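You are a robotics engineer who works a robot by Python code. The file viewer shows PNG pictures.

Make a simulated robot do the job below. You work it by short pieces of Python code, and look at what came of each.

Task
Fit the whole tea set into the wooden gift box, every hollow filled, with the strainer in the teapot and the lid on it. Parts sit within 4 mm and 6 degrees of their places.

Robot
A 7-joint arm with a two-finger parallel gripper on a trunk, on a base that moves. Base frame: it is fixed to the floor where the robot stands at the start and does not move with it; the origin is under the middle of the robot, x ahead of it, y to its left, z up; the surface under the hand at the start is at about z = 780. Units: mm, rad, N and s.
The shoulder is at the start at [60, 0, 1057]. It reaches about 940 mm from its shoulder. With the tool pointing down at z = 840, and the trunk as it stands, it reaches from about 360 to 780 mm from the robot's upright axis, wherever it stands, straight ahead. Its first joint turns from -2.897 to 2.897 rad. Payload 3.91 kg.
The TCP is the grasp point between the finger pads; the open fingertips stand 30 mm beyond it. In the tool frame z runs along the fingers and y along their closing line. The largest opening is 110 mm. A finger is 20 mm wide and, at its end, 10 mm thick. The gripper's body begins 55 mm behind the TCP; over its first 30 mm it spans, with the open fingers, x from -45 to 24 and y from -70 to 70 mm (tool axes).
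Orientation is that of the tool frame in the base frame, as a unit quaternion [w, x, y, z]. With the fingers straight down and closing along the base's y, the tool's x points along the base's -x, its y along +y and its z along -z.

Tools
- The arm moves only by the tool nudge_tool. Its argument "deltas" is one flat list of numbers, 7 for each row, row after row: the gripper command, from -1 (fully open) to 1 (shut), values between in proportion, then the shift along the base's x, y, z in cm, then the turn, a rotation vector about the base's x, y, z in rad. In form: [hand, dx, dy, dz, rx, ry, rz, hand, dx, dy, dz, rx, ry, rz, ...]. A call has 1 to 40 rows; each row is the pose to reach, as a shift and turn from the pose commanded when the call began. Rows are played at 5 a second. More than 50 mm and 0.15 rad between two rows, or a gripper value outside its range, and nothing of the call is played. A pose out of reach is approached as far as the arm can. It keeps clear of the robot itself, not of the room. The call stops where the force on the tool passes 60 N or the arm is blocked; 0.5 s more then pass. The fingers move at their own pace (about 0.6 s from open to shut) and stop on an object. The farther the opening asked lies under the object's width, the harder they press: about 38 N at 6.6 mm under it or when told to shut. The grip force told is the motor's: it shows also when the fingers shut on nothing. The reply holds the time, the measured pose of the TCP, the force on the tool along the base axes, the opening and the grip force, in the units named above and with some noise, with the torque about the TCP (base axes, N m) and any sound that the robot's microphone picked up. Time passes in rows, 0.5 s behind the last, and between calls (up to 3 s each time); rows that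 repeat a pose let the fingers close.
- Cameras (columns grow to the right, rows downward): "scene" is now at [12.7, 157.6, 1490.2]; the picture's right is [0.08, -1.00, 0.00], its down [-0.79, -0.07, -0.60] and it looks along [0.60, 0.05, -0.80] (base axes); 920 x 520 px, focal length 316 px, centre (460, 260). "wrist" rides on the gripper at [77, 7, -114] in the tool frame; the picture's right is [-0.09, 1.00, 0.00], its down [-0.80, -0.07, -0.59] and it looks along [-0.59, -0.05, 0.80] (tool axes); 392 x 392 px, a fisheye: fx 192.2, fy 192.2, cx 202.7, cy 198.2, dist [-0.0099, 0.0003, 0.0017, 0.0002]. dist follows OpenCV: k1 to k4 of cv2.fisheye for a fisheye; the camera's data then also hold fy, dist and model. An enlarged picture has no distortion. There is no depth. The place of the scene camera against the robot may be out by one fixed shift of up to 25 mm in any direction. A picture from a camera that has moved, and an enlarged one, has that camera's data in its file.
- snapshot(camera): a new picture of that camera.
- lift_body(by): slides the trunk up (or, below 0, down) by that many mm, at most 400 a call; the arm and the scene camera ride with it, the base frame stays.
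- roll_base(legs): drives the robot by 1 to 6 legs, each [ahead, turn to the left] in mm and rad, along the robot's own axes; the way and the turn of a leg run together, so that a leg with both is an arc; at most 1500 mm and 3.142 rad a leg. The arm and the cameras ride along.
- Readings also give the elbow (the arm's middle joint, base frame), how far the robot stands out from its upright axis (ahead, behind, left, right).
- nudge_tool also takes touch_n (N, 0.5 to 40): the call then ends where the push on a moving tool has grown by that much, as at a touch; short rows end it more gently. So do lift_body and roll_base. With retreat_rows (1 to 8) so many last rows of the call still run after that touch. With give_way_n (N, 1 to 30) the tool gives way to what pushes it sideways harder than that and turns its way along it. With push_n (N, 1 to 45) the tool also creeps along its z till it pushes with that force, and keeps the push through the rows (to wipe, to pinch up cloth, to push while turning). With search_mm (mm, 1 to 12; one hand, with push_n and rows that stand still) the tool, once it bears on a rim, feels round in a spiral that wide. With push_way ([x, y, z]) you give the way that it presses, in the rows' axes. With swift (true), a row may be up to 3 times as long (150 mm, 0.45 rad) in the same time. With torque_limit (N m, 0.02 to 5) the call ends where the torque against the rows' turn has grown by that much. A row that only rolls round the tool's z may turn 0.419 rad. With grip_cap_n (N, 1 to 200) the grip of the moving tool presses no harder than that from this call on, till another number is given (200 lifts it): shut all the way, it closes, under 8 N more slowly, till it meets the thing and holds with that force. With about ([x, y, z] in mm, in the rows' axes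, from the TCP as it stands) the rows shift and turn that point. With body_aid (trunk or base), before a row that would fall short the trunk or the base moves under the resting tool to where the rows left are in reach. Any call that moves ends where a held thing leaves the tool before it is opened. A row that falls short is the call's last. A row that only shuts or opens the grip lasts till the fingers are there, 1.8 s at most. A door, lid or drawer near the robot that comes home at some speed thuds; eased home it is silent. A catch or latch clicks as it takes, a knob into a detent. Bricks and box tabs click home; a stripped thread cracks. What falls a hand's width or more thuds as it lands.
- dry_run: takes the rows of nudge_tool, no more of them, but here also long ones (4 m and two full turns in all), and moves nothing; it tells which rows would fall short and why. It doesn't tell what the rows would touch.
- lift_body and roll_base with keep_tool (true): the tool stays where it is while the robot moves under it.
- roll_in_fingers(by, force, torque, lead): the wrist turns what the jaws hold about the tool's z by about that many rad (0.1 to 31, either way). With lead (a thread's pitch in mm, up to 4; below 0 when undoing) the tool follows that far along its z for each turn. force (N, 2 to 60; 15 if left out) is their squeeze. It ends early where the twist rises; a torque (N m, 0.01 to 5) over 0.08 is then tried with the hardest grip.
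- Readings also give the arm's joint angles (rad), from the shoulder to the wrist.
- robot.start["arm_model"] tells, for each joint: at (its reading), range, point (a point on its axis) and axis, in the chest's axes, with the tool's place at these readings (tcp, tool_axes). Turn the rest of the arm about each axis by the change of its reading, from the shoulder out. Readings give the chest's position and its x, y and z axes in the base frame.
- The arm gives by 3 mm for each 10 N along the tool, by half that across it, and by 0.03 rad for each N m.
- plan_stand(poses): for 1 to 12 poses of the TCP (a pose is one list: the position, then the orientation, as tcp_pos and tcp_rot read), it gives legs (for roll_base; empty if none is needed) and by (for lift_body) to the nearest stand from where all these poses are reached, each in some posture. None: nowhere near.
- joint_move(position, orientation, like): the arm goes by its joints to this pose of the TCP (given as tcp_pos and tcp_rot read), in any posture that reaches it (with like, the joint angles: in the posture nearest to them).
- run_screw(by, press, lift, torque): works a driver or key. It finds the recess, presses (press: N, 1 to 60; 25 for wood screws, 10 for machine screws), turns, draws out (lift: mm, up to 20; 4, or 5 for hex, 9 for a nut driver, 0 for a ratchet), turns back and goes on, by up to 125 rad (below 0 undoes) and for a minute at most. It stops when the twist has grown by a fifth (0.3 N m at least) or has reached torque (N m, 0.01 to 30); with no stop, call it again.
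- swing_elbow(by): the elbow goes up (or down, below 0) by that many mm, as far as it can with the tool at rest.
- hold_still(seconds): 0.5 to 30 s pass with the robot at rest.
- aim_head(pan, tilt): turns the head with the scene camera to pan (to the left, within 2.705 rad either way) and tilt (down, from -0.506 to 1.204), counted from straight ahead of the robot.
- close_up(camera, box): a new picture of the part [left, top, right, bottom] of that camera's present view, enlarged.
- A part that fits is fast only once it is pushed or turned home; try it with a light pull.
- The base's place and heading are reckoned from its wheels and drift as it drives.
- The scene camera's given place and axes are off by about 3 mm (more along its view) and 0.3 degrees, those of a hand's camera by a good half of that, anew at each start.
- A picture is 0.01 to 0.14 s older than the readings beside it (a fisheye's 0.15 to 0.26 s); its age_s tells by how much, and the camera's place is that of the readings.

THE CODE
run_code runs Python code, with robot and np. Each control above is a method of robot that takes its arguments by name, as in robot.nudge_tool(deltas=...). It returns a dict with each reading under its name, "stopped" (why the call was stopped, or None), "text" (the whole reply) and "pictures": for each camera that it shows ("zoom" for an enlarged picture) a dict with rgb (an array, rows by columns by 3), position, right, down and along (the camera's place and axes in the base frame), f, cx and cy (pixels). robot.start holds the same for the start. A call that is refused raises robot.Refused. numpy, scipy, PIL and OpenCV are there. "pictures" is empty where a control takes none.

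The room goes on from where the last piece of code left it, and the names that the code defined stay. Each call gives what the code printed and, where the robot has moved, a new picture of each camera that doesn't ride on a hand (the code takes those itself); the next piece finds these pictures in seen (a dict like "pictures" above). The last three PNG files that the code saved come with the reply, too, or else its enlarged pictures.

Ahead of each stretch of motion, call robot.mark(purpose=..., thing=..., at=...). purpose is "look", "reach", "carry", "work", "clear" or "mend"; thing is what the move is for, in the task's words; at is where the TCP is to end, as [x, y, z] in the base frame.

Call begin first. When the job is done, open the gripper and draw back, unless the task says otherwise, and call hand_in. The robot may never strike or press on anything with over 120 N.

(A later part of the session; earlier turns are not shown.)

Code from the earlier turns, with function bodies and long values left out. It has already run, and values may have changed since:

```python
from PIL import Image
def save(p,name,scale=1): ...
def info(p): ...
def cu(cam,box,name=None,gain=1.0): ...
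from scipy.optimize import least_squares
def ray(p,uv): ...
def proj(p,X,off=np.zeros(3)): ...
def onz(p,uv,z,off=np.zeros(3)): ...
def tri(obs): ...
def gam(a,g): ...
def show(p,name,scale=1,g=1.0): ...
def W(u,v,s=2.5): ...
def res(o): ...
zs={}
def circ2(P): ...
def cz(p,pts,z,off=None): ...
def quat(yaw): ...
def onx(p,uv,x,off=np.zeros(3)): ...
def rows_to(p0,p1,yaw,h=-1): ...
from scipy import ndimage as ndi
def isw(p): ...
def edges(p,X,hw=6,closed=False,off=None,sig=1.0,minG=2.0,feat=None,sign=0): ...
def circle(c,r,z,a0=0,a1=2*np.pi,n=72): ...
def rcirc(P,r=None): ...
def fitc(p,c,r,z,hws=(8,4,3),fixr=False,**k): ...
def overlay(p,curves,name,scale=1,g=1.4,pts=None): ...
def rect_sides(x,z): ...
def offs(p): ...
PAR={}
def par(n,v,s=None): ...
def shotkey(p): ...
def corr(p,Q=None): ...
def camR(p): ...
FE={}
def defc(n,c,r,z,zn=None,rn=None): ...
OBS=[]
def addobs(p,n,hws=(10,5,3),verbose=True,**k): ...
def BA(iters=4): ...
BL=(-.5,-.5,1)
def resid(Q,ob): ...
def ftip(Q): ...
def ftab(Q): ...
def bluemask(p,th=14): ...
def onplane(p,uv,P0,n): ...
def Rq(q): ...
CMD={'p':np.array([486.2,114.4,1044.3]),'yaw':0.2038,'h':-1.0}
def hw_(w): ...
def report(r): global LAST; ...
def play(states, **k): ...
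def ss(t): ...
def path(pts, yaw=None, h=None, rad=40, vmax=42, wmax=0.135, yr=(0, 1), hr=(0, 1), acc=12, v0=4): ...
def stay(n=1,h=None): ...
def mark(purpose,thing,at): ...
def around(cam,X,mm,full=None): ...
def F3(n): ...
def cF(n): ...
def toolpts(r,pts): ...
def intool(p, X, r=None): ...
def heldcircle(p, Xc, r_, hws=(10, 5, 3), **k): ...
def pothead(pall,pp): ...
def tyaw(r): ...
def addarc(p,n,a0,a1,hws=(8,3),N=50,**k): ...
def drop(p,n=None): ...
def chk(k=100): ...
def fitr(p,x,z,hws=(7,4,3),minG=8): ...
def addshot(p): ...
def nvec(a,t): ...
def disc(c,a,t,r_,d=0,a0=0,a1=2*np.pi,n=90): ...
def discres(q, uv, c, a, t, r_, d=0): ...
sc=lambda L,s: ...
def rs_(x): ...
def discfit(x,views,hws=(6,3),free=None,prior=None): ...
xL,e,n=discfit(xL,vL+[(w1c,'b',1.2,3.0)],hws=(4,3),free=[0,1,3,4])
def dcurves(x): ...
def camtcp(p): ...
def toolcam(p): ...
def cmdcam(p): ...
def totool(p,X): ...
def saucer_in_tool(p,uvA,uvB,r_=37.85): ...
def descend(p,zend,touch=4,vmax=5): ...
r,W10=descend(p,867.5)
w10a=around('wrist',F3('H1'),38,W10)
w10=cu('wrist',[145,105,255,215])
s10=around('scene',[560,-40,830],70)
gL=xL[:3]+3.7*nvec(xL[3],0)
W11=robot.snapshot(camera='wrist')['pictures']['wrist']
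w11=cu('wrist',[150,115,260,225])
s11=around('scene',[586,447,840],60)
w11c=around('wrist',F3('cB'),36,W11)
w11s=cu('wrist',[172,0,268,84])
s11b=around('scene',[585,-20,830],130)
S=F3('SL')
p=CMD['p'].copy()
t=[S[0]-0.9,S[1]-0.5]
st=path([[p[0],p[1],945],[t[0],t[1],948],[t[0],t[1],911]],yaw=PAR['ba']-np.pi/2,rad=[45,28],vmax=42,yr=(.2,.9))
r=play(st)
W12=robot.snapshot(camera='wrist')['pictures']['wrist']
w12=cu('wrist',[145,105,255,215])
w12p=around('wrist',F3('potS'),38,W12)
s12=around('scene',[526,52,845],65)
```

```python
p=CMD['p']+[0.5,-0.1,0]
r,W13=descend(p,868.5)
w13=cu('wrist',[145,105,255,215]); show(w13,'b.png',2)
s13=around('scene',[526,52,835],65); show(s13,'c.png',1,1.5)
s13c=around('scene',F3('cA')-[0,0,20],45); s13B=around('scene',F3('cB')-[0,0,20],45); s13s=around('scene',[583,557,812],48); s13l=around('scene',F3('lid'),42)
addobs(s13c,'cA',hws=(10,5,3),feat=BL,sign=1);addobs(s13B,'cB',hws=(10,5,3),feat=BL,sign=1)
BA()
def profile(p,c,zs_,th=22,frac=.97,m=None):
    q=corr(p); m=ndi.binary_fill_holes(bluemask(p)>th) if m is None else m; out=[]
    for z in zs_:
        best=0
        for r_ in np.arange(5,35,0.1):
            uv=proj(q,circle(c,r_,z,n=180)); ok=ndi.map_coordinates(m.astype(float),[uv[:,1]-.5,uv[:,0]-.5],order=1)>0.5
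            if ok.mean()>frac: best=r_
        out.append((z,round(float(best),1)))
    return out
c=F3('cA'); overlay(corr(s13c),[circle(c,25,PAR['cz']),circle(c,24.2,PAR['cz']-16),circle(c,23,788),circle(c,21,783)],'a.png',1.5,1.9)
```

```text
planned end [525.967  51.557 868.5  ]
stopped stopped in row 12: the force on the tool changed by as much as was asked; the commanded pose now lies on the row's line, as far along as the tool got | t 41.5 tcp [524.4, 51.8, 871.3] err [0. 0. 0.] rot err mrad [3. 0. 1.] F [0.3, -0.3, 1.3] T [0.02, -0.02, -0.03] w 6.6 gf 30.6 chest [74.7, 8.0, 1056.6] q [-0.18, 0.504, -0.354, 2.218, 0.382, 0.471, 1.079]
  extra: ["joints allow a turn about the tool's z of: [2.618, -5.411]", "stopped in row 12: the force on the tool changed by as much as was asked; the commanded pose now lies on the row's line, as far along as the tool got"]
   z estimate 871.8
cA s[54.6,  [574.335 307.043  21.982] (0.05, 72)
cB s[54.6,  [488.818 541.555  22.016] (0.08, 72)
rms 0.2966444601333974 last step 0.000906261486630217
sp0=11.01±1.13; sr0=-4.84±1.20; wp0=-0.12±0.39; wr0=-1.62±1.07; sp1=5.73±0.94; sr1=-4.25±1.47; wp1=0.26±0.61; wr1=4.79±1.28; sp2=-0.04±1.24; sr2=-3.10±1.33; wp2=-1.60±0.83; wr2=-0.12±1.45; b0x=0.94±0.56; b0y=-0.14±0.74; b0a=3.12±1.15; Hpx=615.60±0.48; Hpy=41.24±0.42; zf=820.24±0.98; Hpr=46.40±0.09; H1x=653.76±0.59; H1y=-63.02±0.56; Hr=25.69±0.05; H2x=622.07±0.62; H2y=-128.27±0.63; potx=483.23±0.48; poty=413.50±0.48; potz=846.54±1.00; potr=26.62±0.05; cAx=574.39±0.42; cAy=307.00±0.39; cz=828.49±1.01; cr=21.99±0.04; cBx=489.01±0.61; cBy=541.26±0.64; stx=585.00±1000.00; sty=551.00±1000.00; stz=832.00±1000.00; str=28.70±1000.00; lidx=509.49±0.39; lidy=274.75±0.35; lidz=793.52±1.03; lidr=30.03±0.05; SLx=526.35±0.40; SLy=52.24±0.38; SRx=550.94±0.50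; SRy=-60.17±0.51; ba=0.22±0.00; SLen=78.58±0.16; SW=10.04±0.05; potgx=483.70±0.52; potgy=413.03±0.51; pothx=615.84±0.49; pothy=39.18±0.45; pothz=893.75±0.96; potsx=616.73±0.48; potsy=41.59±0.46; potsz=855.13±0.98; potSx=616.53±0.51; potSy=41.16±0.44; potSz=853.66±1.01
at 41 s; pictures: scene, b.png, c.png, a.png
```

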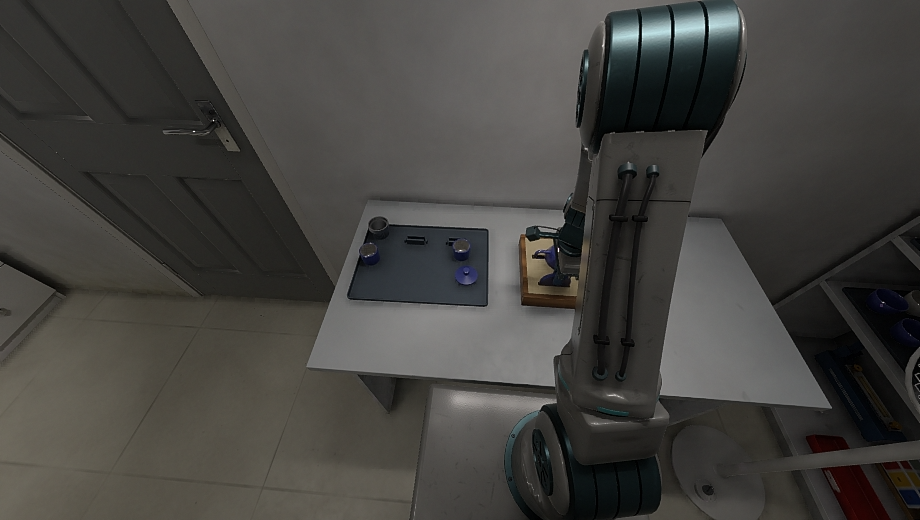

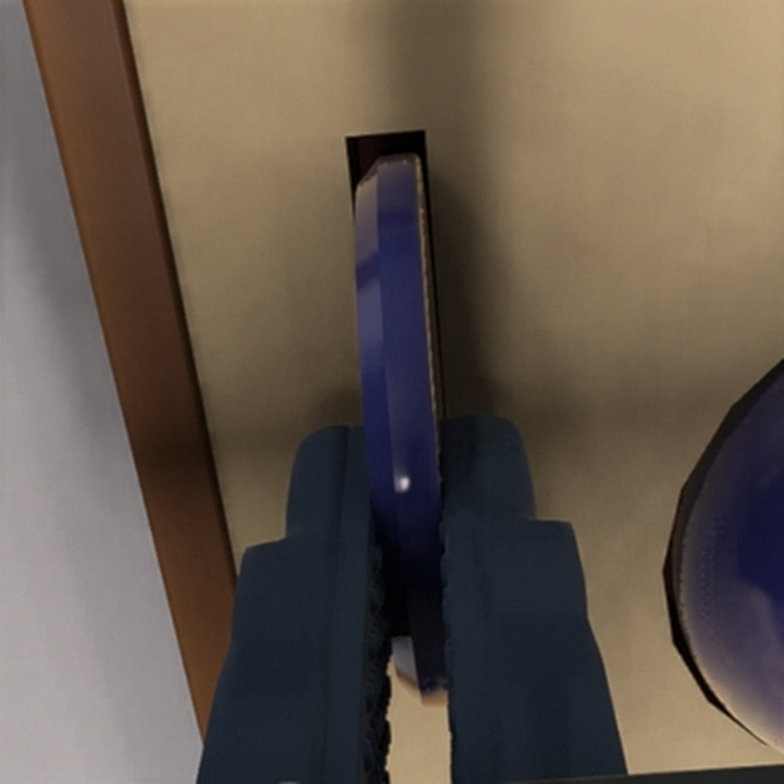

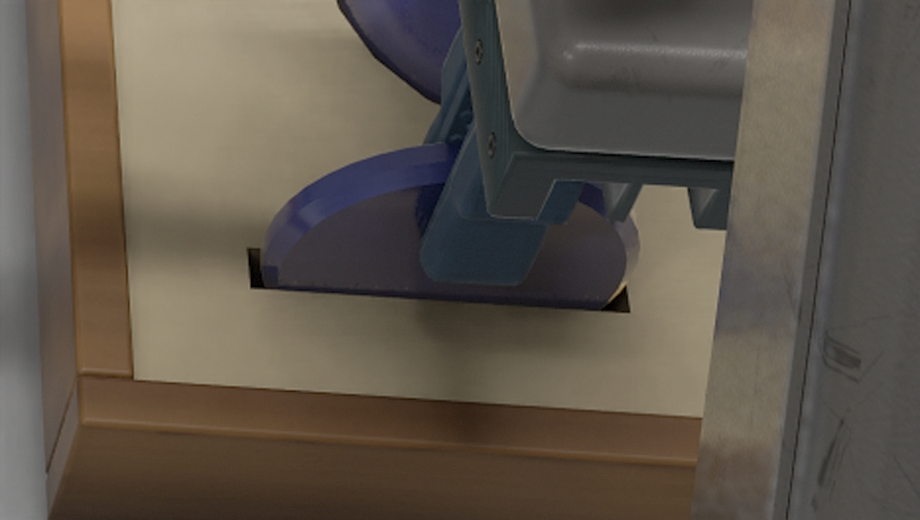

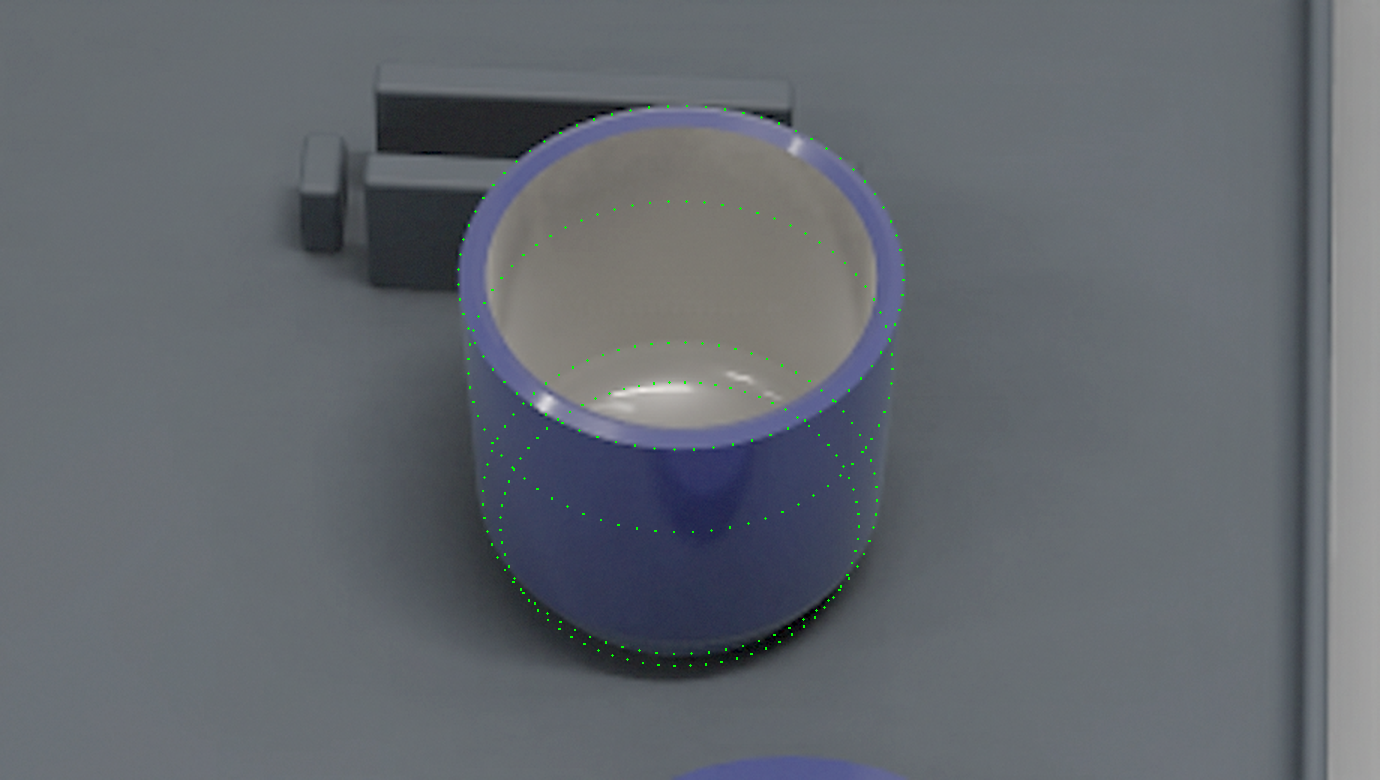

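```python
mark('clear','saucer',CMD['p']+[0,0,45])
r=play(stay(1,hw_(30)))
c=F3('cA'); t=c[:2]+[-0.3,-1.0]; p=CMD['p'].copy()
mark('reach','cup',[t[0],t[1],846])
st=path([[p[0],p[1],932],[t[0],t[1],905],[t[0],t[1],846]],h=hw_(72),hr=(.2,.6),rad=[32,38],vmax=45,acc=10,v0=3)
r=play(st)
W14=robot.snapshot(camera='wrist')['pictures']['wrist']
w14=cu('wrist',[150,130,260,240]); 
def tool_circle(p,x0,r_,hws=(14,6,3),**k):
    q=toolcam(p); x=np.array(x0,float)
    for hw in hws:
        uv,_=edges(q,circle(x,r_,x[2],n=120),hw,True,**k)
        f=least_squares(lambda x:np.linalg.norm(onz(q,uv,x[2])[:,:2]-x[:2],axis=1)-r_,x,loss='cauchy',f_scale=.15); x=f.x
    return x,int((abs(f.fun)<.3).sum())
x,n=tool_circle(w14,[0,0,17.5],PAR['cr'],feat=BL,sign=1); print(x,n,totool(w14,c))
overlay(toolcam(w14),[circle(x,PAR['cr'],x[2])],'b.png',2.5)
print('cam-implied err',camtcp(W14)-CMD['p'])
```

```text
stopped None | t 42.0 tcp [524.4, 51.9, 871.2] err [-1.6  0.3 -0.6] rot err mrad [ 2. -1.  1.] F [-0.3, -0.2, 0.6] T [0.02, 0.02, -0.03] w 30.0 gf 0.1 chest [74.7, 8.0, 1056.6] q [-0.18, 0.504, -0.354, 2.218, 0.382, 0.471, 1.079]
  extra: ['mean force: [-0.08, 0.13, 0.03]', "joints allow a turn about the tool's z of: [2.618, -5.411]"]
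stopped None | t 45.1 tcp [573.9, 307.4, 845.6] err [-0.2  1.4 -0.4] rot err mrad [-3.  5.  1.] F [0.2, -0.2, 0.6] T [0.01, 0.0, 0.03] w 72.1 gf 0.1 chest [74.7, 8.1, 1056.6] q [-0.611, 0.778, -0.326, 1.749, 0.367, 0.681, 1.641]
  extra: ["joints allow a turn about the tool's z of: [1.92, -5.76]"]
[-1.05  -0.259 18.206] 120 [[-0.789 -1.257 19.269]]
cam-implied err [1.617 1.513 0.4  ]
at 45 s; pictures: scene, b.png
```

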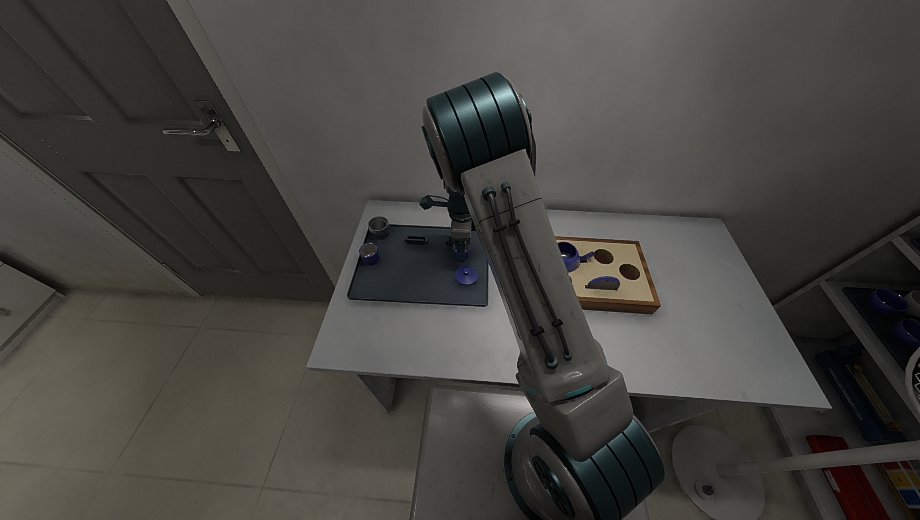

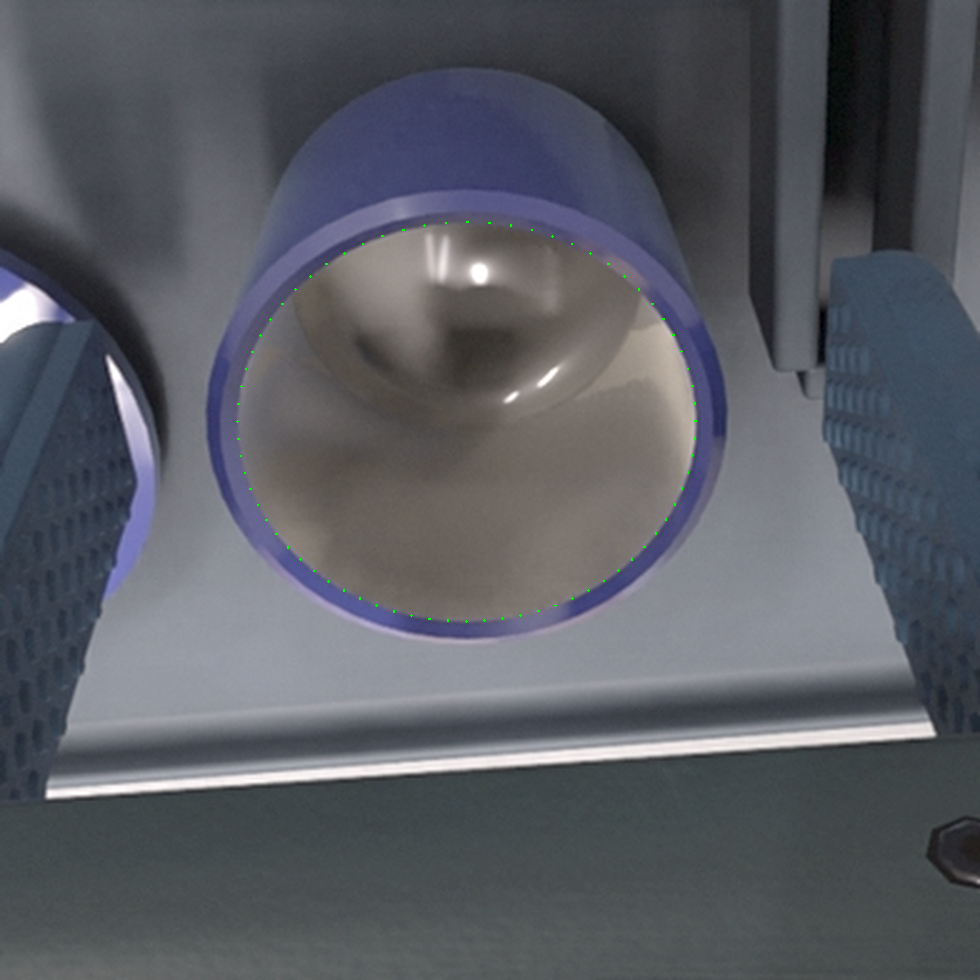

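```python
addobs(w14,'cA',hws=(14,6,3),feat=BL,sign=1)
r=play(stay(2,1.0),grip_cap_n=22)
assert 45<r['gripper_width']<52
w15=cu('wrist',[150,130,260,240]); xg,n=tool_circle(w15,x,PAR['cr'],feat=BL,sign=1); print('gripped',xg,n)
S=F3('H2'); p=CMD['p'].copy(); t=[S[0]-0.8,S[1]+0.6]
mark('carry','cup',[t[0],t[1],853.5])
st=path([[p[0],p[1],950],[t[0],t[1],950],[t[0],t[1],893]],rad=[60,38],vmax=42)
r=play(st)
W16=robot.snapshot(camera='wrist')['pictures']['wrist']; show(W16,'a.png',2)
w16=cu('wrist',[150,115,260,225]); xh,n=tool_circle(w16,xg,PAR['cr'],feat=BL,sign=1); print('held',xh,n)
w16a=around('wrist',F3('H1'),38,W16); addobs(w16a,'H1',hws=(14,4,3),feat=(.5,.5,0),sign=1)
overlay(corr(w16),[cF('H2')],'b.png',2.5,1.2)
print('cam-implied err',camtcp(W16)-CMD['p'])
```

```text
cA w[565.5, [575.478 306.329  22.172] (0.05, 72)
stopped None | t 46.6 tcp [574.0, 306.5, 845.4] err [-0.1  0.5 -0.6] rot err mrad [-3. -0.  1.] F [-0.4, 1.8, 0.0] T [-0.01, -0.04, 0.02] w 48.3 gf 21.9 chest [74.6, 8.1, 1056.6] q [-0.611, 0.775, -0.328, 1.754, 0.368, 0.674, 1.637]
  extra: ['mean force: [-0.14, -0.16, 0.13]', "joints allow a turn about the tool's z of: [1.92, -5.76]"]
gripped [-0.785 -0.008 18.711] 118
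stopped None | t 50.7 tcp [621.7, -127.7, 892.9] err [ 0.4 -0.  -0.1] rot err mrad [-3. -0.  1.] F [-0.4, 0.6, 0.1] T [0.02, 0.06, -0.01] w 48.3 gf 21.9 chest [74.8, 8.0, 1056.6] q [0.19, 0.67, -0.41, 1.81, 0.374, 0.738, 0.756]
  extra: ["joints allow a turn about the tool's z of: [2.793, -4.887]"]
held [-0.72   0.02  18.304] 120
H1 w[611.1, [653.691 -63.195  25.931] (0.14, 72)
cam-implied err [0.037 0.183 0.6  ]
at 51 s; pictures: scene, a.png, b.png
```

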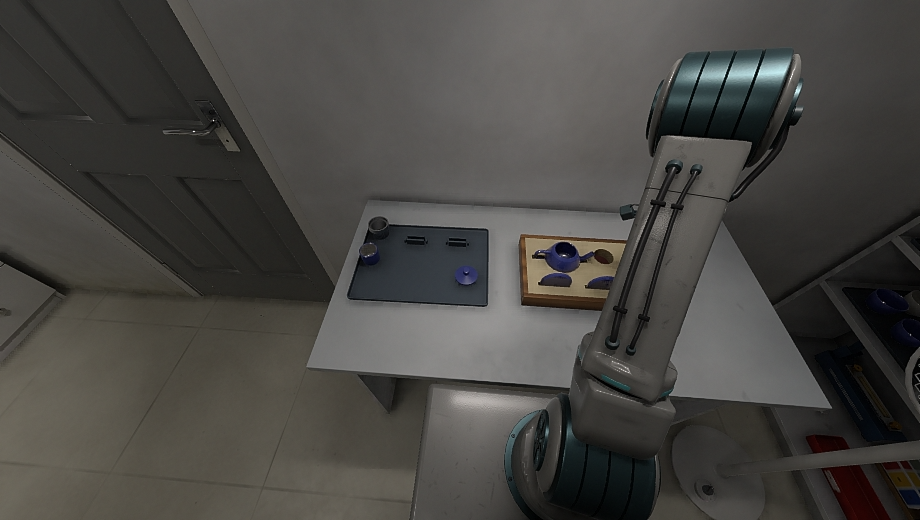

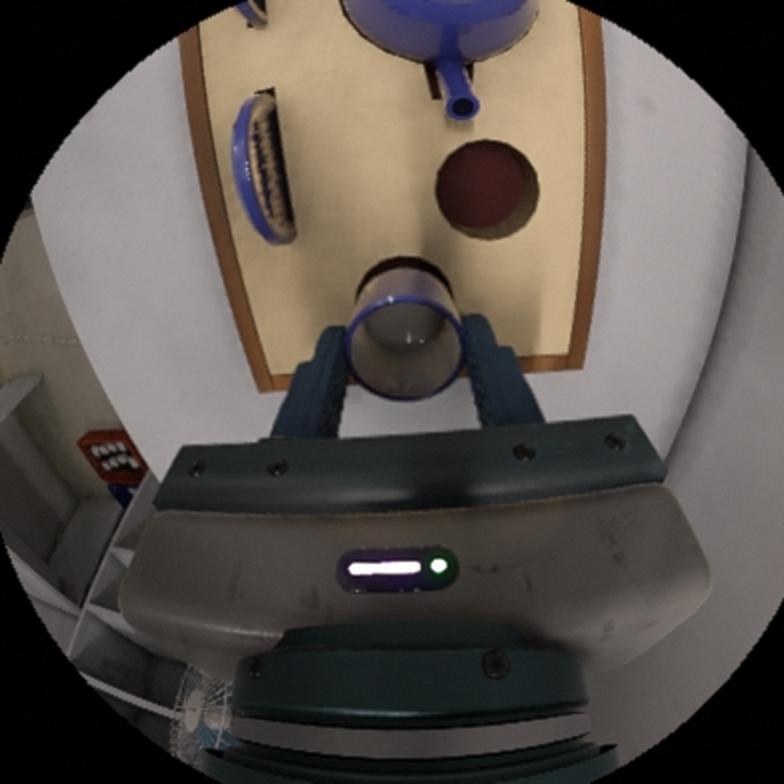

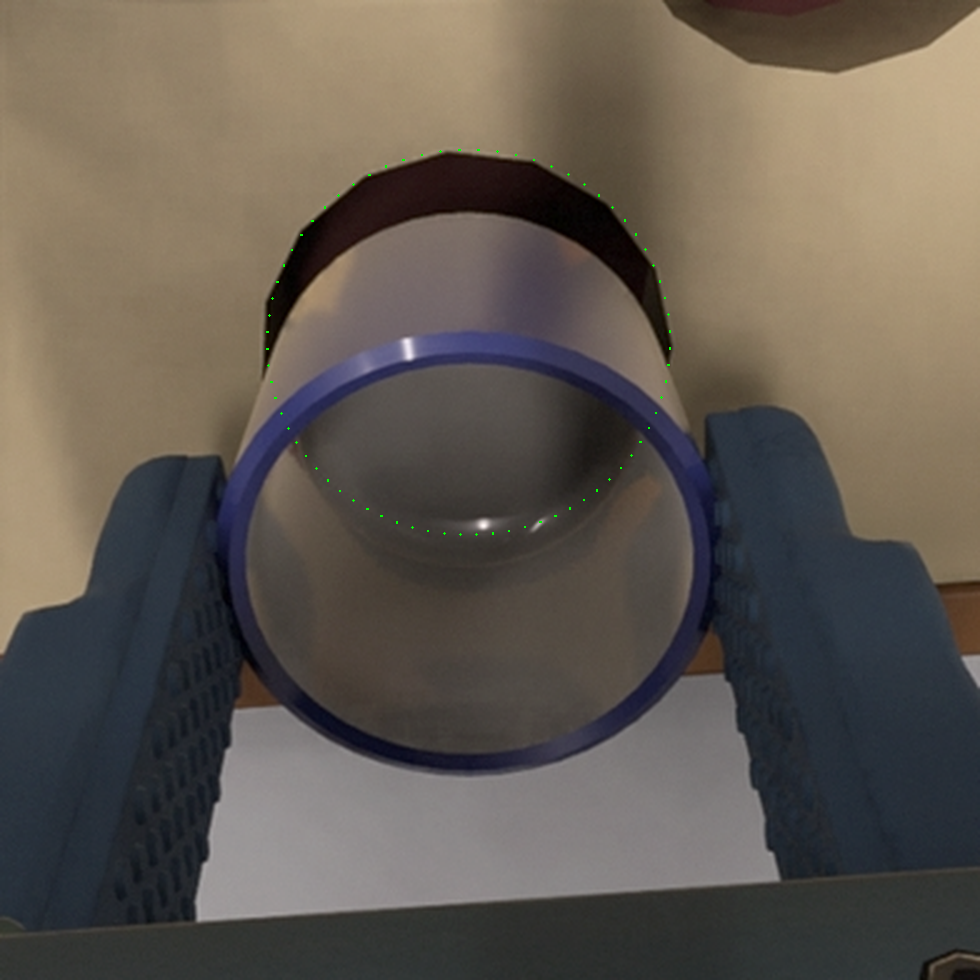

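```python
import io,contextlib
def qBA():
    with contextlib.redirect_stdout(io.StringIO()): BA(3)
addarc(w16,'H2',1.79-1.3,1.79+1.3,hws=(5,3),feat=(.5,.5,0),minG=12); qBA(); chk(2)
print('hole',totool(w16,F3('H2')),'cup',xh)
w16b=cu('wrist',[150,130,260,240])
Image.fromarray(np.hstack([gam(w14['rgb'],1.4)[:200,60:330],gam(w15['rgb'],1.4)[:200,60:330],gam(w16b['rgb'],1.4)[:200,60:330]])).resize((1620,400),Image.LANCZOS).save('a.png')
for p_,x_ in ((w14,x),(w15,xg),(w16b,xh)):
    q=toolcam(p_); uv,_=edges(q,circle(x_,23.0,x_[2]+38,-.5,.5,30),7); P=onz(q,uv,x_[2]+38)
    print(np.median(np.linalg.norm(P[:,:2]-x_[:2],axis=1)))
```

```text
H2 [ 621.748 -128.755] 50
[('H1', 'w[611.1', 0.43), ('H2', 'w[611.1', 0.41)]
w[611.1, -51.4, 1007.9][ [ 0.3  0.1 -1.3 -0.5  0.3 -0.7]
hole [[-1.429 -0.004 73.054]] cup [-0.72   0.02  18.304]
23.398886223113216
23.398213339237316
23.52959573959908
at 51 s; pictures: a.png
```

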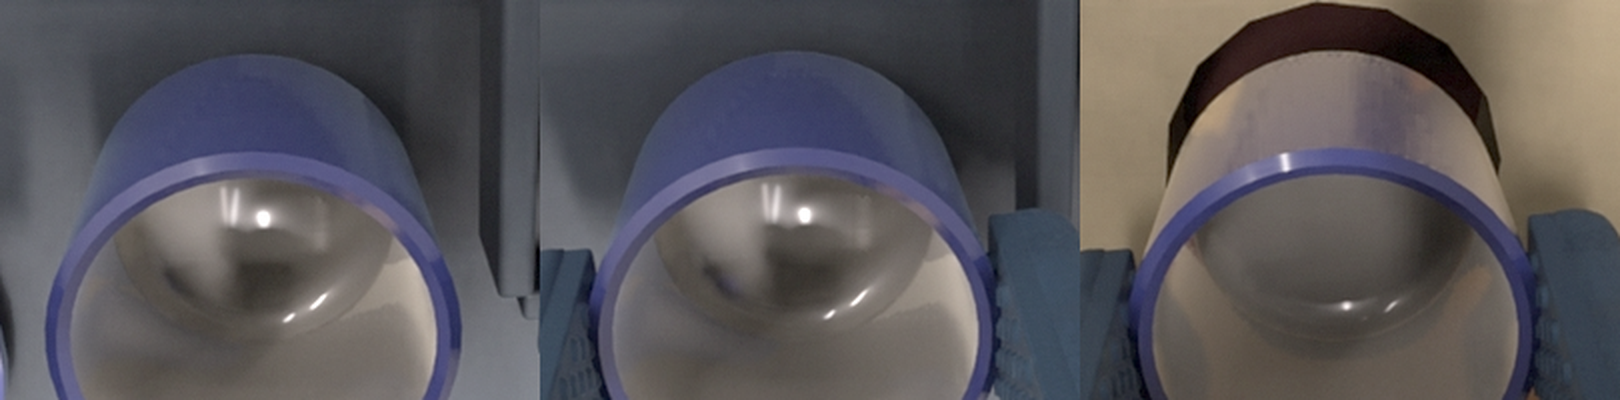

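```python
p=CMD['p']+[0.2,-0.7,0]
r,W17=descend(p,850.5)
w17=cu('wrist',[140,120,270,250]); show(w17,'b.png',2.2,1.2); w17a=around('wrist',F3('H1'),38,W17); addobs(w17a,'H1',hws=(14,4,3),feat=(.5,.5,0),sign=1); qBA()
xs,n=tool_circle(w17,xh,PAR['cr'],feat=BL,sign=1); T=totool(w17,F3('H2'))[0]; print(xs,T,'rim over foam',T[2]-xs[2])
```

```text
planned end [ 621.467 -128.369  850.5  ]
stopped stopped in row 12: the force on the tool changed by as much as was asked; the commanded pose now lies on the row's line, as far along as the tool got | t 53.5 tcp [621.1, -129.0, 853.1] err [0. 0. 0.] rot err mrad [-3. -0. -1.] F [0.6, 0.2, -0.2] T [0.01, -0.02, -0.02] w 48.3 gf 22.3 chest [74.7, 8.0, 1056.6] q [0.22, 0.74, -0.374, 1.815, 0.41, 0.661, 0.728]
  extra: ["joints allow a turn about the tool's z of: [2.793, -4.887]", "stopped in row 12: the force on the tool changed by as much as was asked; the commanded pose now lies on the row's line, as far along as the tool got"]
   z estimate 853.25
H1 w[612.1, [654.049 -63.54   25.664] (0.15, 72)
[-0.614 -0.001 18.165] [-0.899 -0.361 34.288] rim over foam 16.123214610114825
at 54 s; pictures: scene, b.png
```

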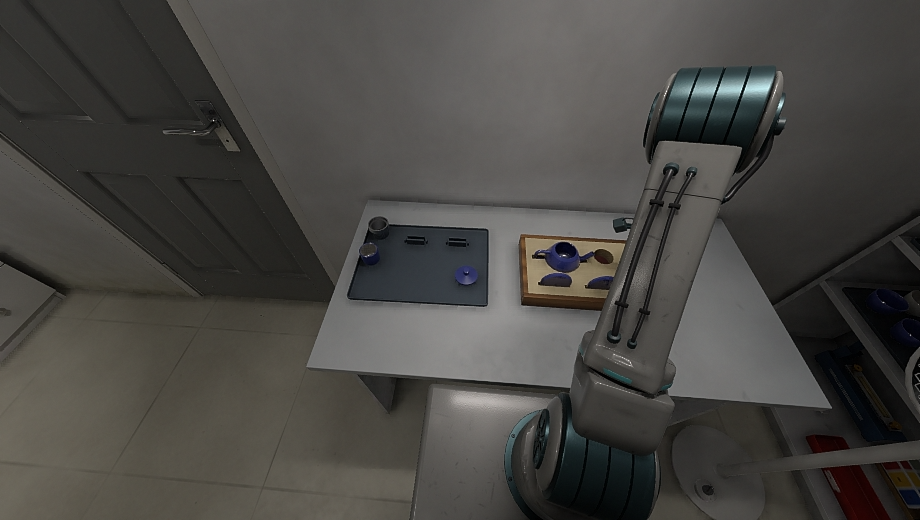

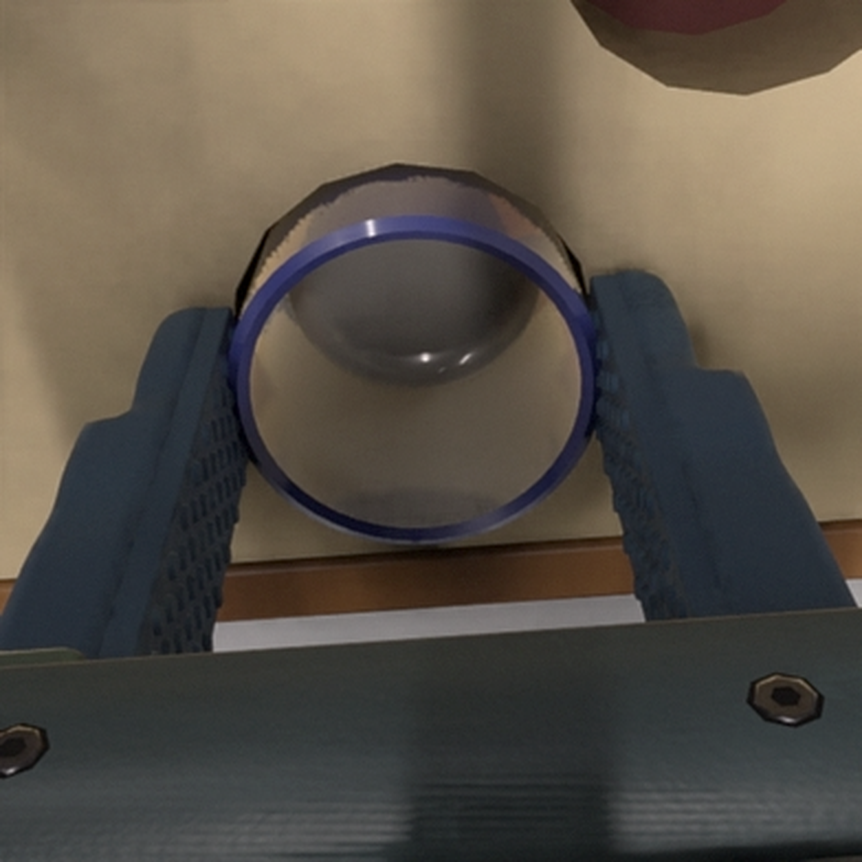

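```python
def dry(states):
    d=[]
    for s in states: d+=[float(s[0]),*[float(v) for v in (np.array(s[1:4])-CMD['p'])/10],0.0,0.0,float(s[4]-CMD['yaw'])]
    return robot.dry_run(deltas=d)['text']
mark('clear','cup',CMD['p']+[0,0,45])
r=play(stay(1,hw_(70)))
c=F3('cB'); t=c[:2]+[-0.3,-1.5]; p=CMD['p'].copy()
st=path([[p[0],p[1],930],[t[0],t[1],915],[t[0],t[1],846]],rad=[45,42],vmax=47,acc=11,v0=3)
tx=dry(st); print(tx); assert 'every row' in tx
mark('reach','cup',[t[0],t[1],846])
r=play(st)
W18=robot.snapshot(camera='wrist')['pictures']['wrist']; show(W18,'a.png',2,1.2)
w18=cu('wrist',[150,130,260,240])
x,n=tool_circle(w18,[0,0,17.5],PAR['cr'],feat=BL,sign=1); print(x,n,totool(w18,c))
w18s=around('wrist',[583,556,812],48,W18); show(w18s,'b.png',2.5,1.3)
s18=around('scene',[585,-20,830],130); show(s18,'c.png',1,1.3)
print('cam-implied err',camtcp(W18)-CMD['p'])
```

```text
stopped None | t 54.1 tcp [621.1, -129.1, 853.0] err [-0.4 -0.7 -0.2] rot err mrad [-3. -0. -1.] F [-0.5, 0.0, 0.2] T [0.0, -0.02, 0.0] w 70.2 gf 0.0 chest [74.7, 8.0, 1056.6] q [0.22, 0.74, -0.374, 1.815, 0.41, 0.661, 0.728]
  extra: ['mean force: [0.38, 0.05, 0.11]', "joints allow a turn about the tool's z of: [2.793, -4.887]"]
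every row is in reach
stopped None | t 58.9 tcp [487.8, 539.8, 845.8] err [-1.1  0.1 -0.2] rot err mrad [-4. -2. -1.] F [0.6, -1.1, 0.9] T [0.0, -0.02, -0.01] w 70.2 gf 0.0 chest [74.8, 8.3, 1056.6] q [-0.96, 0.991, -0.337, 1.286, 0.351, 0.923, 2.11]
  extra: ["joints allow a turn about the tool's z of: [1.222, -5.934]"]
[-0.544  0.578 21.497] 120 [[ 0.287  0.363 19.25 ]]
cam-implied err [-0.399  0.504  0.6  ]
at 59 s; pictures: scene, a.png, b.png, c.png
```

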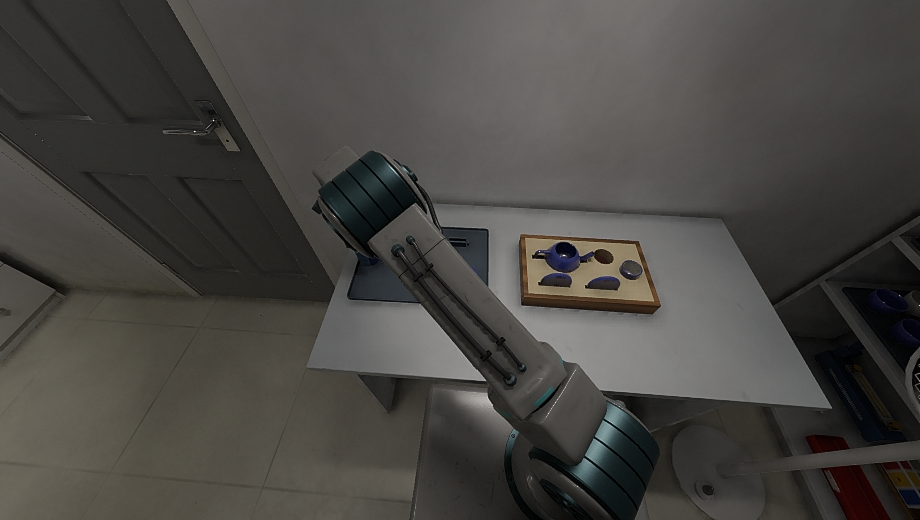

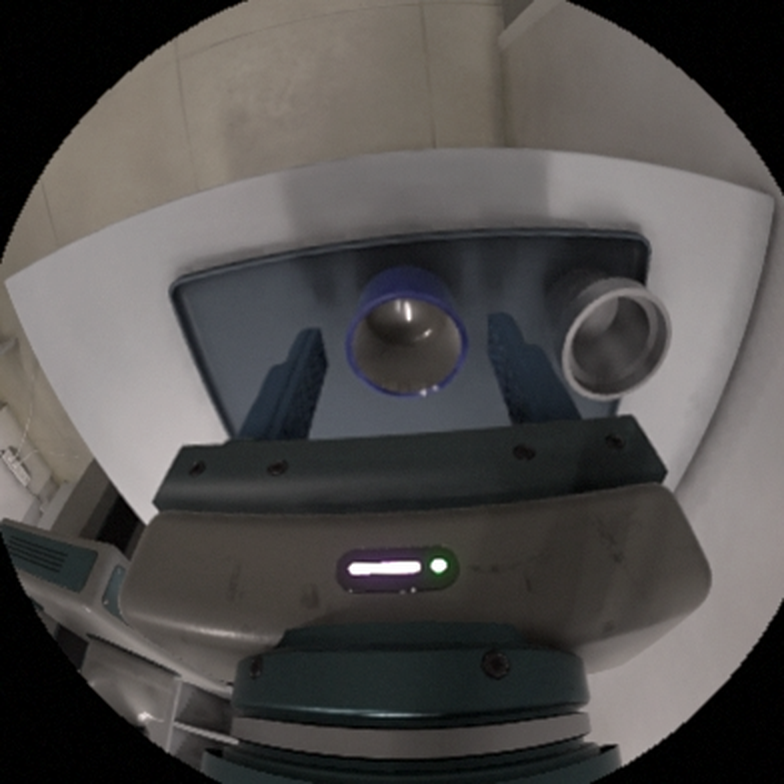

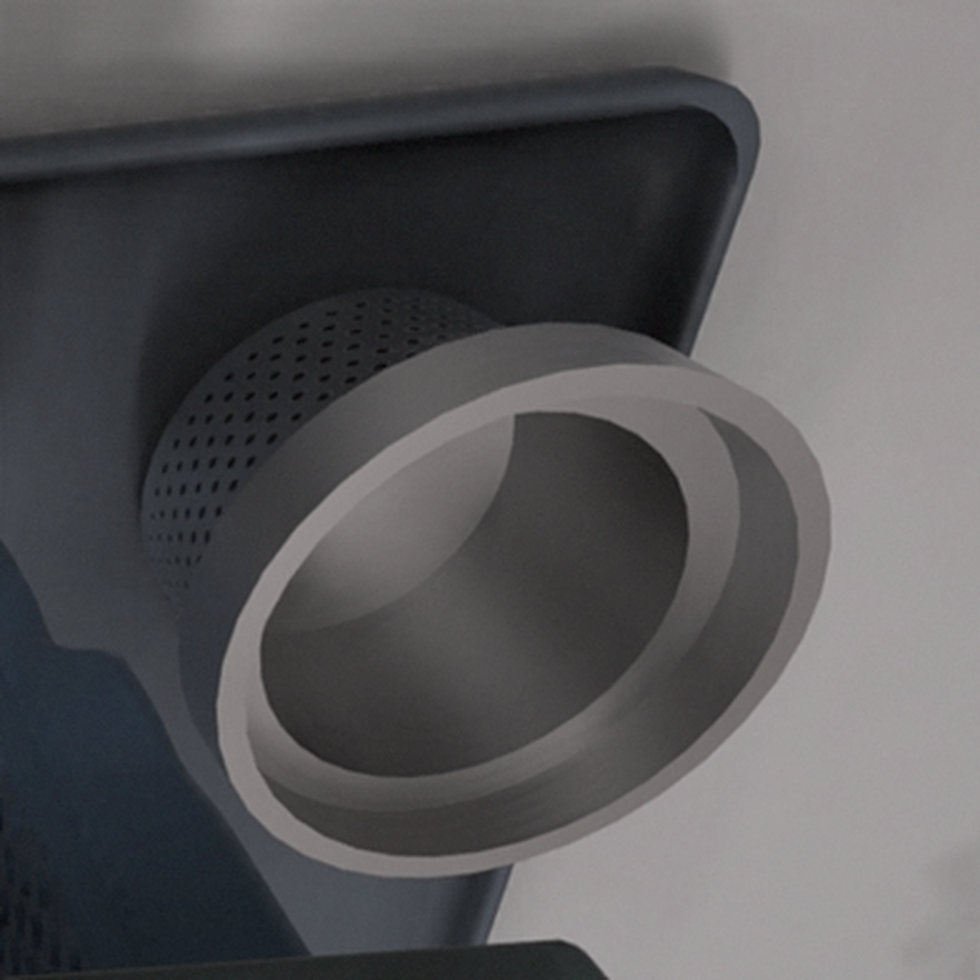

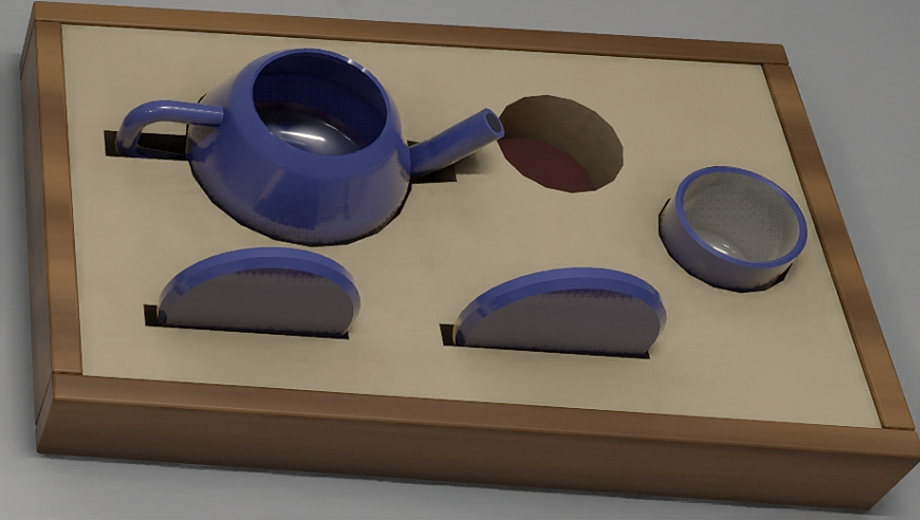

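```python
addobs(w18,'cB',hws=(14,6,3),feat=BL,sign=1)
p=CMD['p']+[0.5,0,-3]
r=play([[CMD['h'],*p,CMD['yaw']],[1.0,*p,CMD['yaw']],[1.0,*p,CMD['yaw']]],grip_cap_n=22)
assert 45<r['gripper_width']<52
w19=cu('wrist',[150,130,260,240]); xg,n=tool_circle(w19,x-[0,0,3],PAR['cr'],feat=BL,sign=1); print('gripped',xg,n)
S=F3('H1'); p=CMD['p'].copy(); t=[S[0]-0.6,S[1]-0.1]
mark('carry','cup',[t[0],t[1],853.5])
st=path([[p[0],p[1],948],[t[0],t[1],952],[t[0],t[1],893]],rad=[50,30],vmax=44)
r=play(st)
W20=robot.snapshot(camera='wrist')['pictures']['wrist']; show(W20,'a.png',2)
w20=cu('wrist',[150,115,260,225]); xh,n=tool_circle(w20,xg,PAR['cr'],feat=BL,sign=1); print('held',xh,n)
w20p=around('wrist',F3('potS'),36,W20); addobs(w20p,'potS',hws=(14,5,3),feat=(0,0,1),sign=1); qBA()
addarc(w20,'H1',1.79-1.3,1.79+1.3,hws=(6,3),feat=(.5,.5,0),minG=12); qBA(); chk(3)
print('hole',totool(w20,F3('H1')),'cup',xh)
overlay(corr(w20),[cF('H1')],'b.png',2.5,1.2,pts=OBS[-1][2])
print('cam-implied err',camtcp(W20)-CMD['p'])
```

```text
cB w[478.3, [489.393 541.694  21.637] (0.05, 72)
stopped None | t 60.5 tcp [488.4, 538.4, 844.0] err [-1.  -1.3  1. ] rot err mrad [-4. -2. -1.] F [0.0, 0.1, 0.0] T [-0.01, 0.0, 0.0] w 48.5 gf 22.0 chest [74.7, 8.3, 1056.6] q [-0.958, 0.995, -0.335, 1.286, 0.351, 0.92, 2.108]
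  extra: ['mean force: [-0.35, 0.11, 0.11]', "joints allow a turn about the tool's z of: [1.222, -5.934]"]
gripped [-0.156 -0.029 16.238] 120
stopped None | t 65.3 tcp [652.4, -63.0, 894.3] err [-0.7  0.3  1.3] rot err mrad [-4.  1. -1.] F [-0.7, 0.1, -1.4] T [0.02, 0.03, -0.03] w 48.5 gf 22.1 chest [74.8, 8.0, 1056.7] q [0.065, 0.7, -0.407, 1.745, 0.368, 0.771, 0.906]
  extra: ["joints allow a turn about the tool's z of: [2.618, -5.061]"]
held [-0.112  0.028 15.876] 120
potS w[642.7, [615.893  41.864  26.353] (0.05, 72)
H1 [654.041 -62.89 ] 50
[('cB', 'w[478.3', 0.18), ('potS', 'w[642.7', 0.13), ('H1', 'w[642.7', 0.41)]
w[478.3, 616.3, 960.9][0 [-0.3  0.4  1.8 -0.5 -0.3  0. ]
w[642.7, 14.6, 1007.4][0 [ 0.4 -1.   1.2  0.3  0.7 -2.3]
hole [[-0.871  0.141 75.309]] cup [-0.112  0.028 15.876]
cam-implied err [-0.209  1.774  0.1  ]
at 65 s; pictures: scene, a.png, b.png
```

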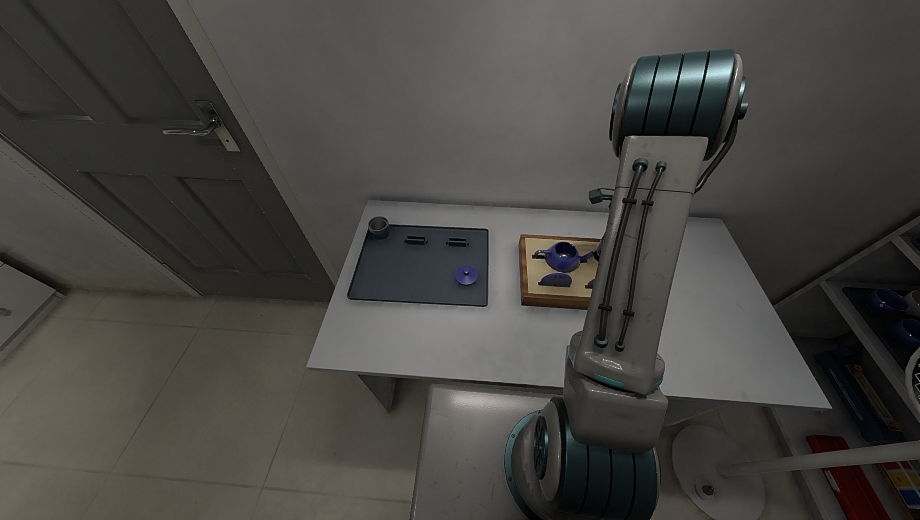

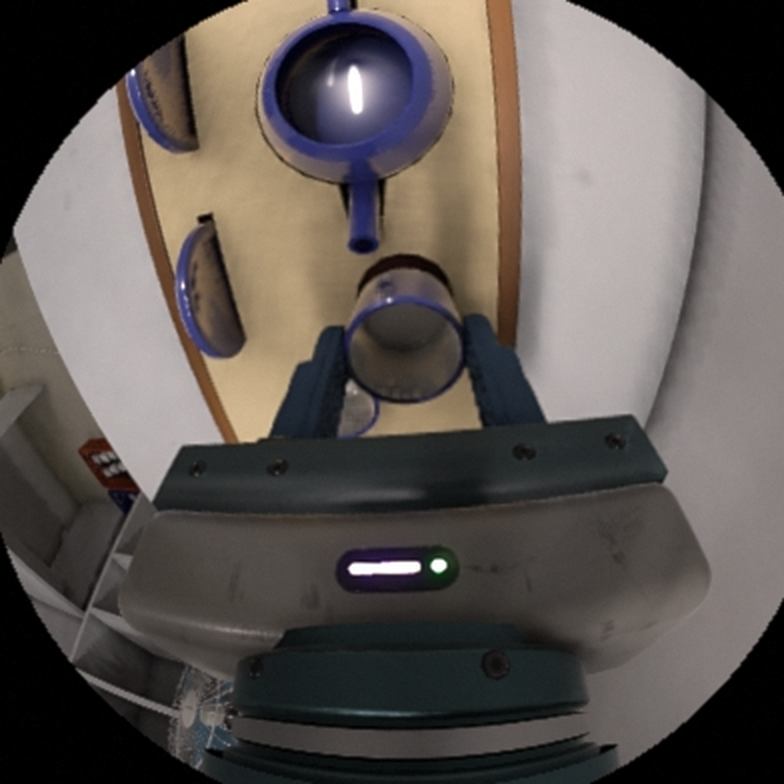

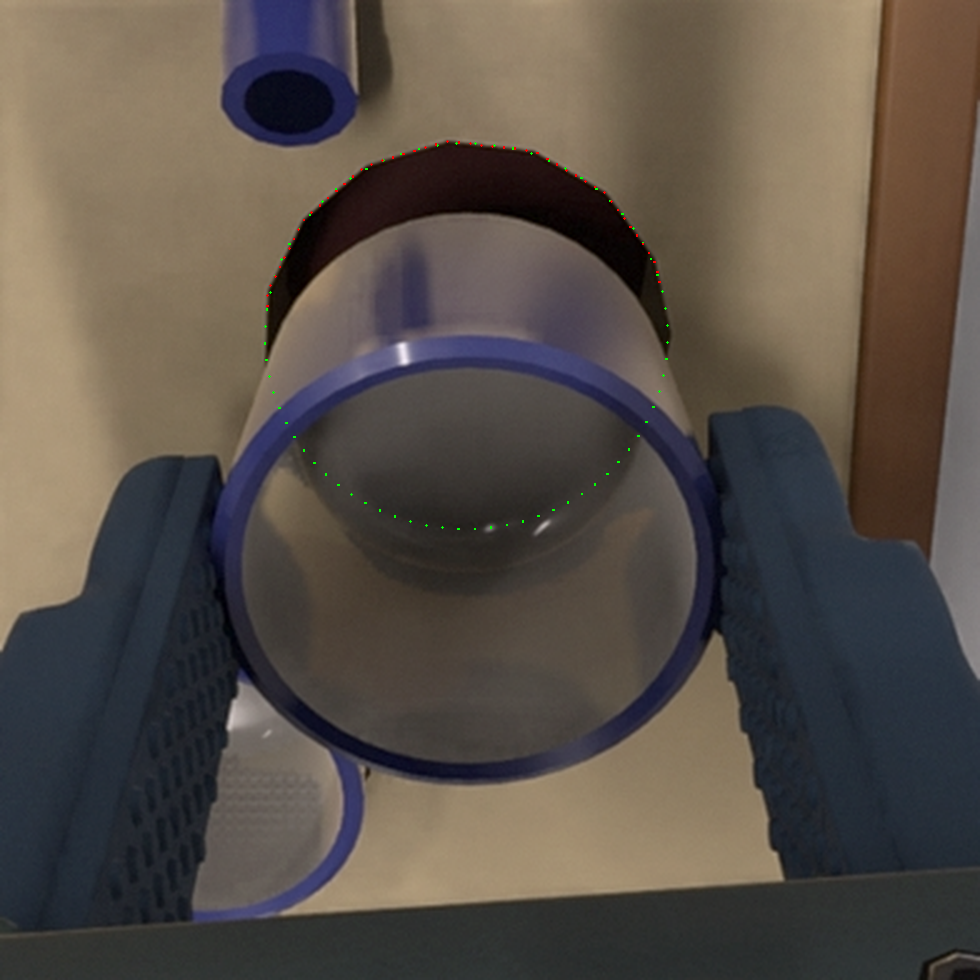

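```python
p=CMD['p']+[0.25,-0.8,0]
r,W21=descend(p,847.5)
w21=cu('wrist',[140,120,270,250]); w21p=around('wrist',F3('potS'),36,W21); addobs(w21p,'potS',hws=(14,5,3),feat=(0,0,1),sign=1); qBA()
xs,n=tool_circle(w21,xh,PAR['cr'],feat=BL,sign=1); T=totool(w21,F3('H1'))[0]; print(xs,T,'rim over foam',T[2]-xs[2])
overlay(corr(w21),[cF('H1')],'a.png',2,1.2)
ptsO=[W(*t) for t in [(216,715),(250,592),(380,455),(520,383),(650,364),(770,402),(831,530),(780,675),(640,808),(440,875),(280,840)]]
ptsS=[(272,235),(330,137),(470,83),(570,110),(611,190),(560,268),(400,326),(305,295)]
f=least_squares(lambda x:np.r_[np.linalg.norm(onz(corr(w18s),ptsO,x[2])[:,:2]-x[:2],axis=1)-x[3],np.linalg.norm(onz(corr(zs['str']),ptsS,x[2])[:,:2]-x[:2],axis=1)-x[3]],[583,556,832,28.7]); print(f.x,np.std(f.fun))
for a_,v in zip(('stx','sty','stz','str'),f.x): PAR[a_]=v
addobs(w18s,'st',hws=(3,2)); addobs(s13s,'st',hws=(6,3)); addobs(w11s,'st',hws=(6,3)); qBA(); chk(3)
c=F3('st'); print(c,PAR['str'])
def zr(p,pts,c,r_=None,z=None):
    q=corr(p)
    if r_ is not None: f=least_squares(lambda z:np.linalg.norm(onz(q,pts,z[0])[:,:2]-c[:2],axis=1)-r_,[c[2]-10]); return f.x[0],r_,np.std(f.fun)
    if z is not None: d=np.linalg.norm(onz(q,pts,z)[:,:2]-c[:2],axis=1); return z,d.mean(),d.std()
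    f=least_squares(lambda x:np.linalg.norm(onz(q,pts,x[0])[:,:2]-c[:2],axis=1)-x[1],[c[2]-10,23]); return *f.x,np.std(f.fun)
Wl=lambda L:[W(*t) for t in L]
print('inner top',zr(w18s,Wl([(247,700),(285,585),(400,468),(530,410),(640,395),(745,428),(799,530),(750,665),(620,790),(440,856),(300,822)]),c,z=c[2]))
print('collar bottom',zr(w18s,Wl([(180,650),(205,555),(300,425),(430,348),(560,322),(660,343)]),c,r_=PAR['str']),zr(zs['str'],[(305,322),(360,362),(430,372),(520,350),(595,295)],c,r_=PAR['str']))
print('ledge inner',zr(w18s,Wl([(261,660),(300,742),(400,777),(520,748),(630,665),(689,530),(650,445),(550,411)]),c))
print('basket bottom',zr(w18s,Wl([(142,510),(170,420),(260,328),(380,288),(460,305)]),c,z=782.7),zr(zs['str'],[(405,432),(450,458),(500,465),(560,455),(610,425),(640,380)],c,z=782.7))
overlay(corr(s13s),[cF('st'),circle(c,PAR['str'],c[2]-12),circle(c,22.5,783),circle(c,24,c[2]-12),circle(c,23.2,800)],'b.png',1.5,1.9)
overlay(corr(w11s),[cF('st')],'c.png',2)
```

```text
planned end [653.362 -64.06  847.5  ]
stopped stopped in row 12: the force on the tool changed by as much as was asked; the commanded pose now lies on the row's line, as far along as the tool got | t 68.3 tcp [653.2, -64.7, 851.6] err [0. 0. 0.] rot err mrad [-4. -2. -1.] F [-0.1, 0.2, 0.1] T [-0.04, 0.03, 0.03] w 48.5 gf 21.9 chest [74.7, 8.0, 1056.6] q [0.093, 0.773, -0.372, 1.752, 0.403, 0.691, 0.878]
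  extra: ["joints allow a turn about the tool's z of: [2.618, -5.061]", "stopped in row 12: the force on the tool changed by as much as was asked; the commanded pose now lies on the row's line, as far along as the tool got"]
   z estimate 851.95
potS w[643.5, [616.484  41.933  26.856] (0.07, 71)
[ 0.098 -0.001 15.573] [ 0.312  0.136 32.669] rim over foam 17.095757337117284
[583.325 557.092 830.096  28.942] 0.21864736067198684
st w[478.3, [583.298 557.074  29.022] (0.06, 72)
st s[54.6,  [583.269 557.345  28.949] (0.09, 67)
st w[574.8, [583.367 557.513  29.152] (0.07, 65)
[('st', 'w[478.3', 0.18), ('st', 's[54.6,', 0.14), ('st', 'w[574.8', 0.16)]
w[478.3, 616.3, 960.9][0 [-0.2  0.4  1.9 -0.4 -0.7  0.5]
s[54.6, 164.7, 1490.2][0 [-0.   0.  -0.   0.1 -0.1  0.2]
w[574.8, 523.4, 978.2][0 [-0.3 -0.2 -0.9 -0.9  0.4 -0.7]
[583.15  557.241 830.505] 28.9718825528481
inner top (np.float64(830.5049468412695), np.float64(25.961296474819925), np.float64(0.42731858442034526))
collar bottom (np.float64(818.4911404780621), np.float64(28.9718825528481), np.float64(0.21244519968753867)) (np.float64(818.8308151920512), np.float64(28.9718825528481), np.float64(0.2567500184487485))
ledge inner (np.float64(821.516427530394), np.float64(21.298917915354114), np.float64(0.11346219516178462))
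basket bottom (782.7, np.float64(21.894521798035363), np.float64(0.5667874752358648)) (782.7, np.float64(21.025688191125067), np.float64(0.7434910273890827))
at 68 s; pictures: scene, a.png, b.png, c.png
```

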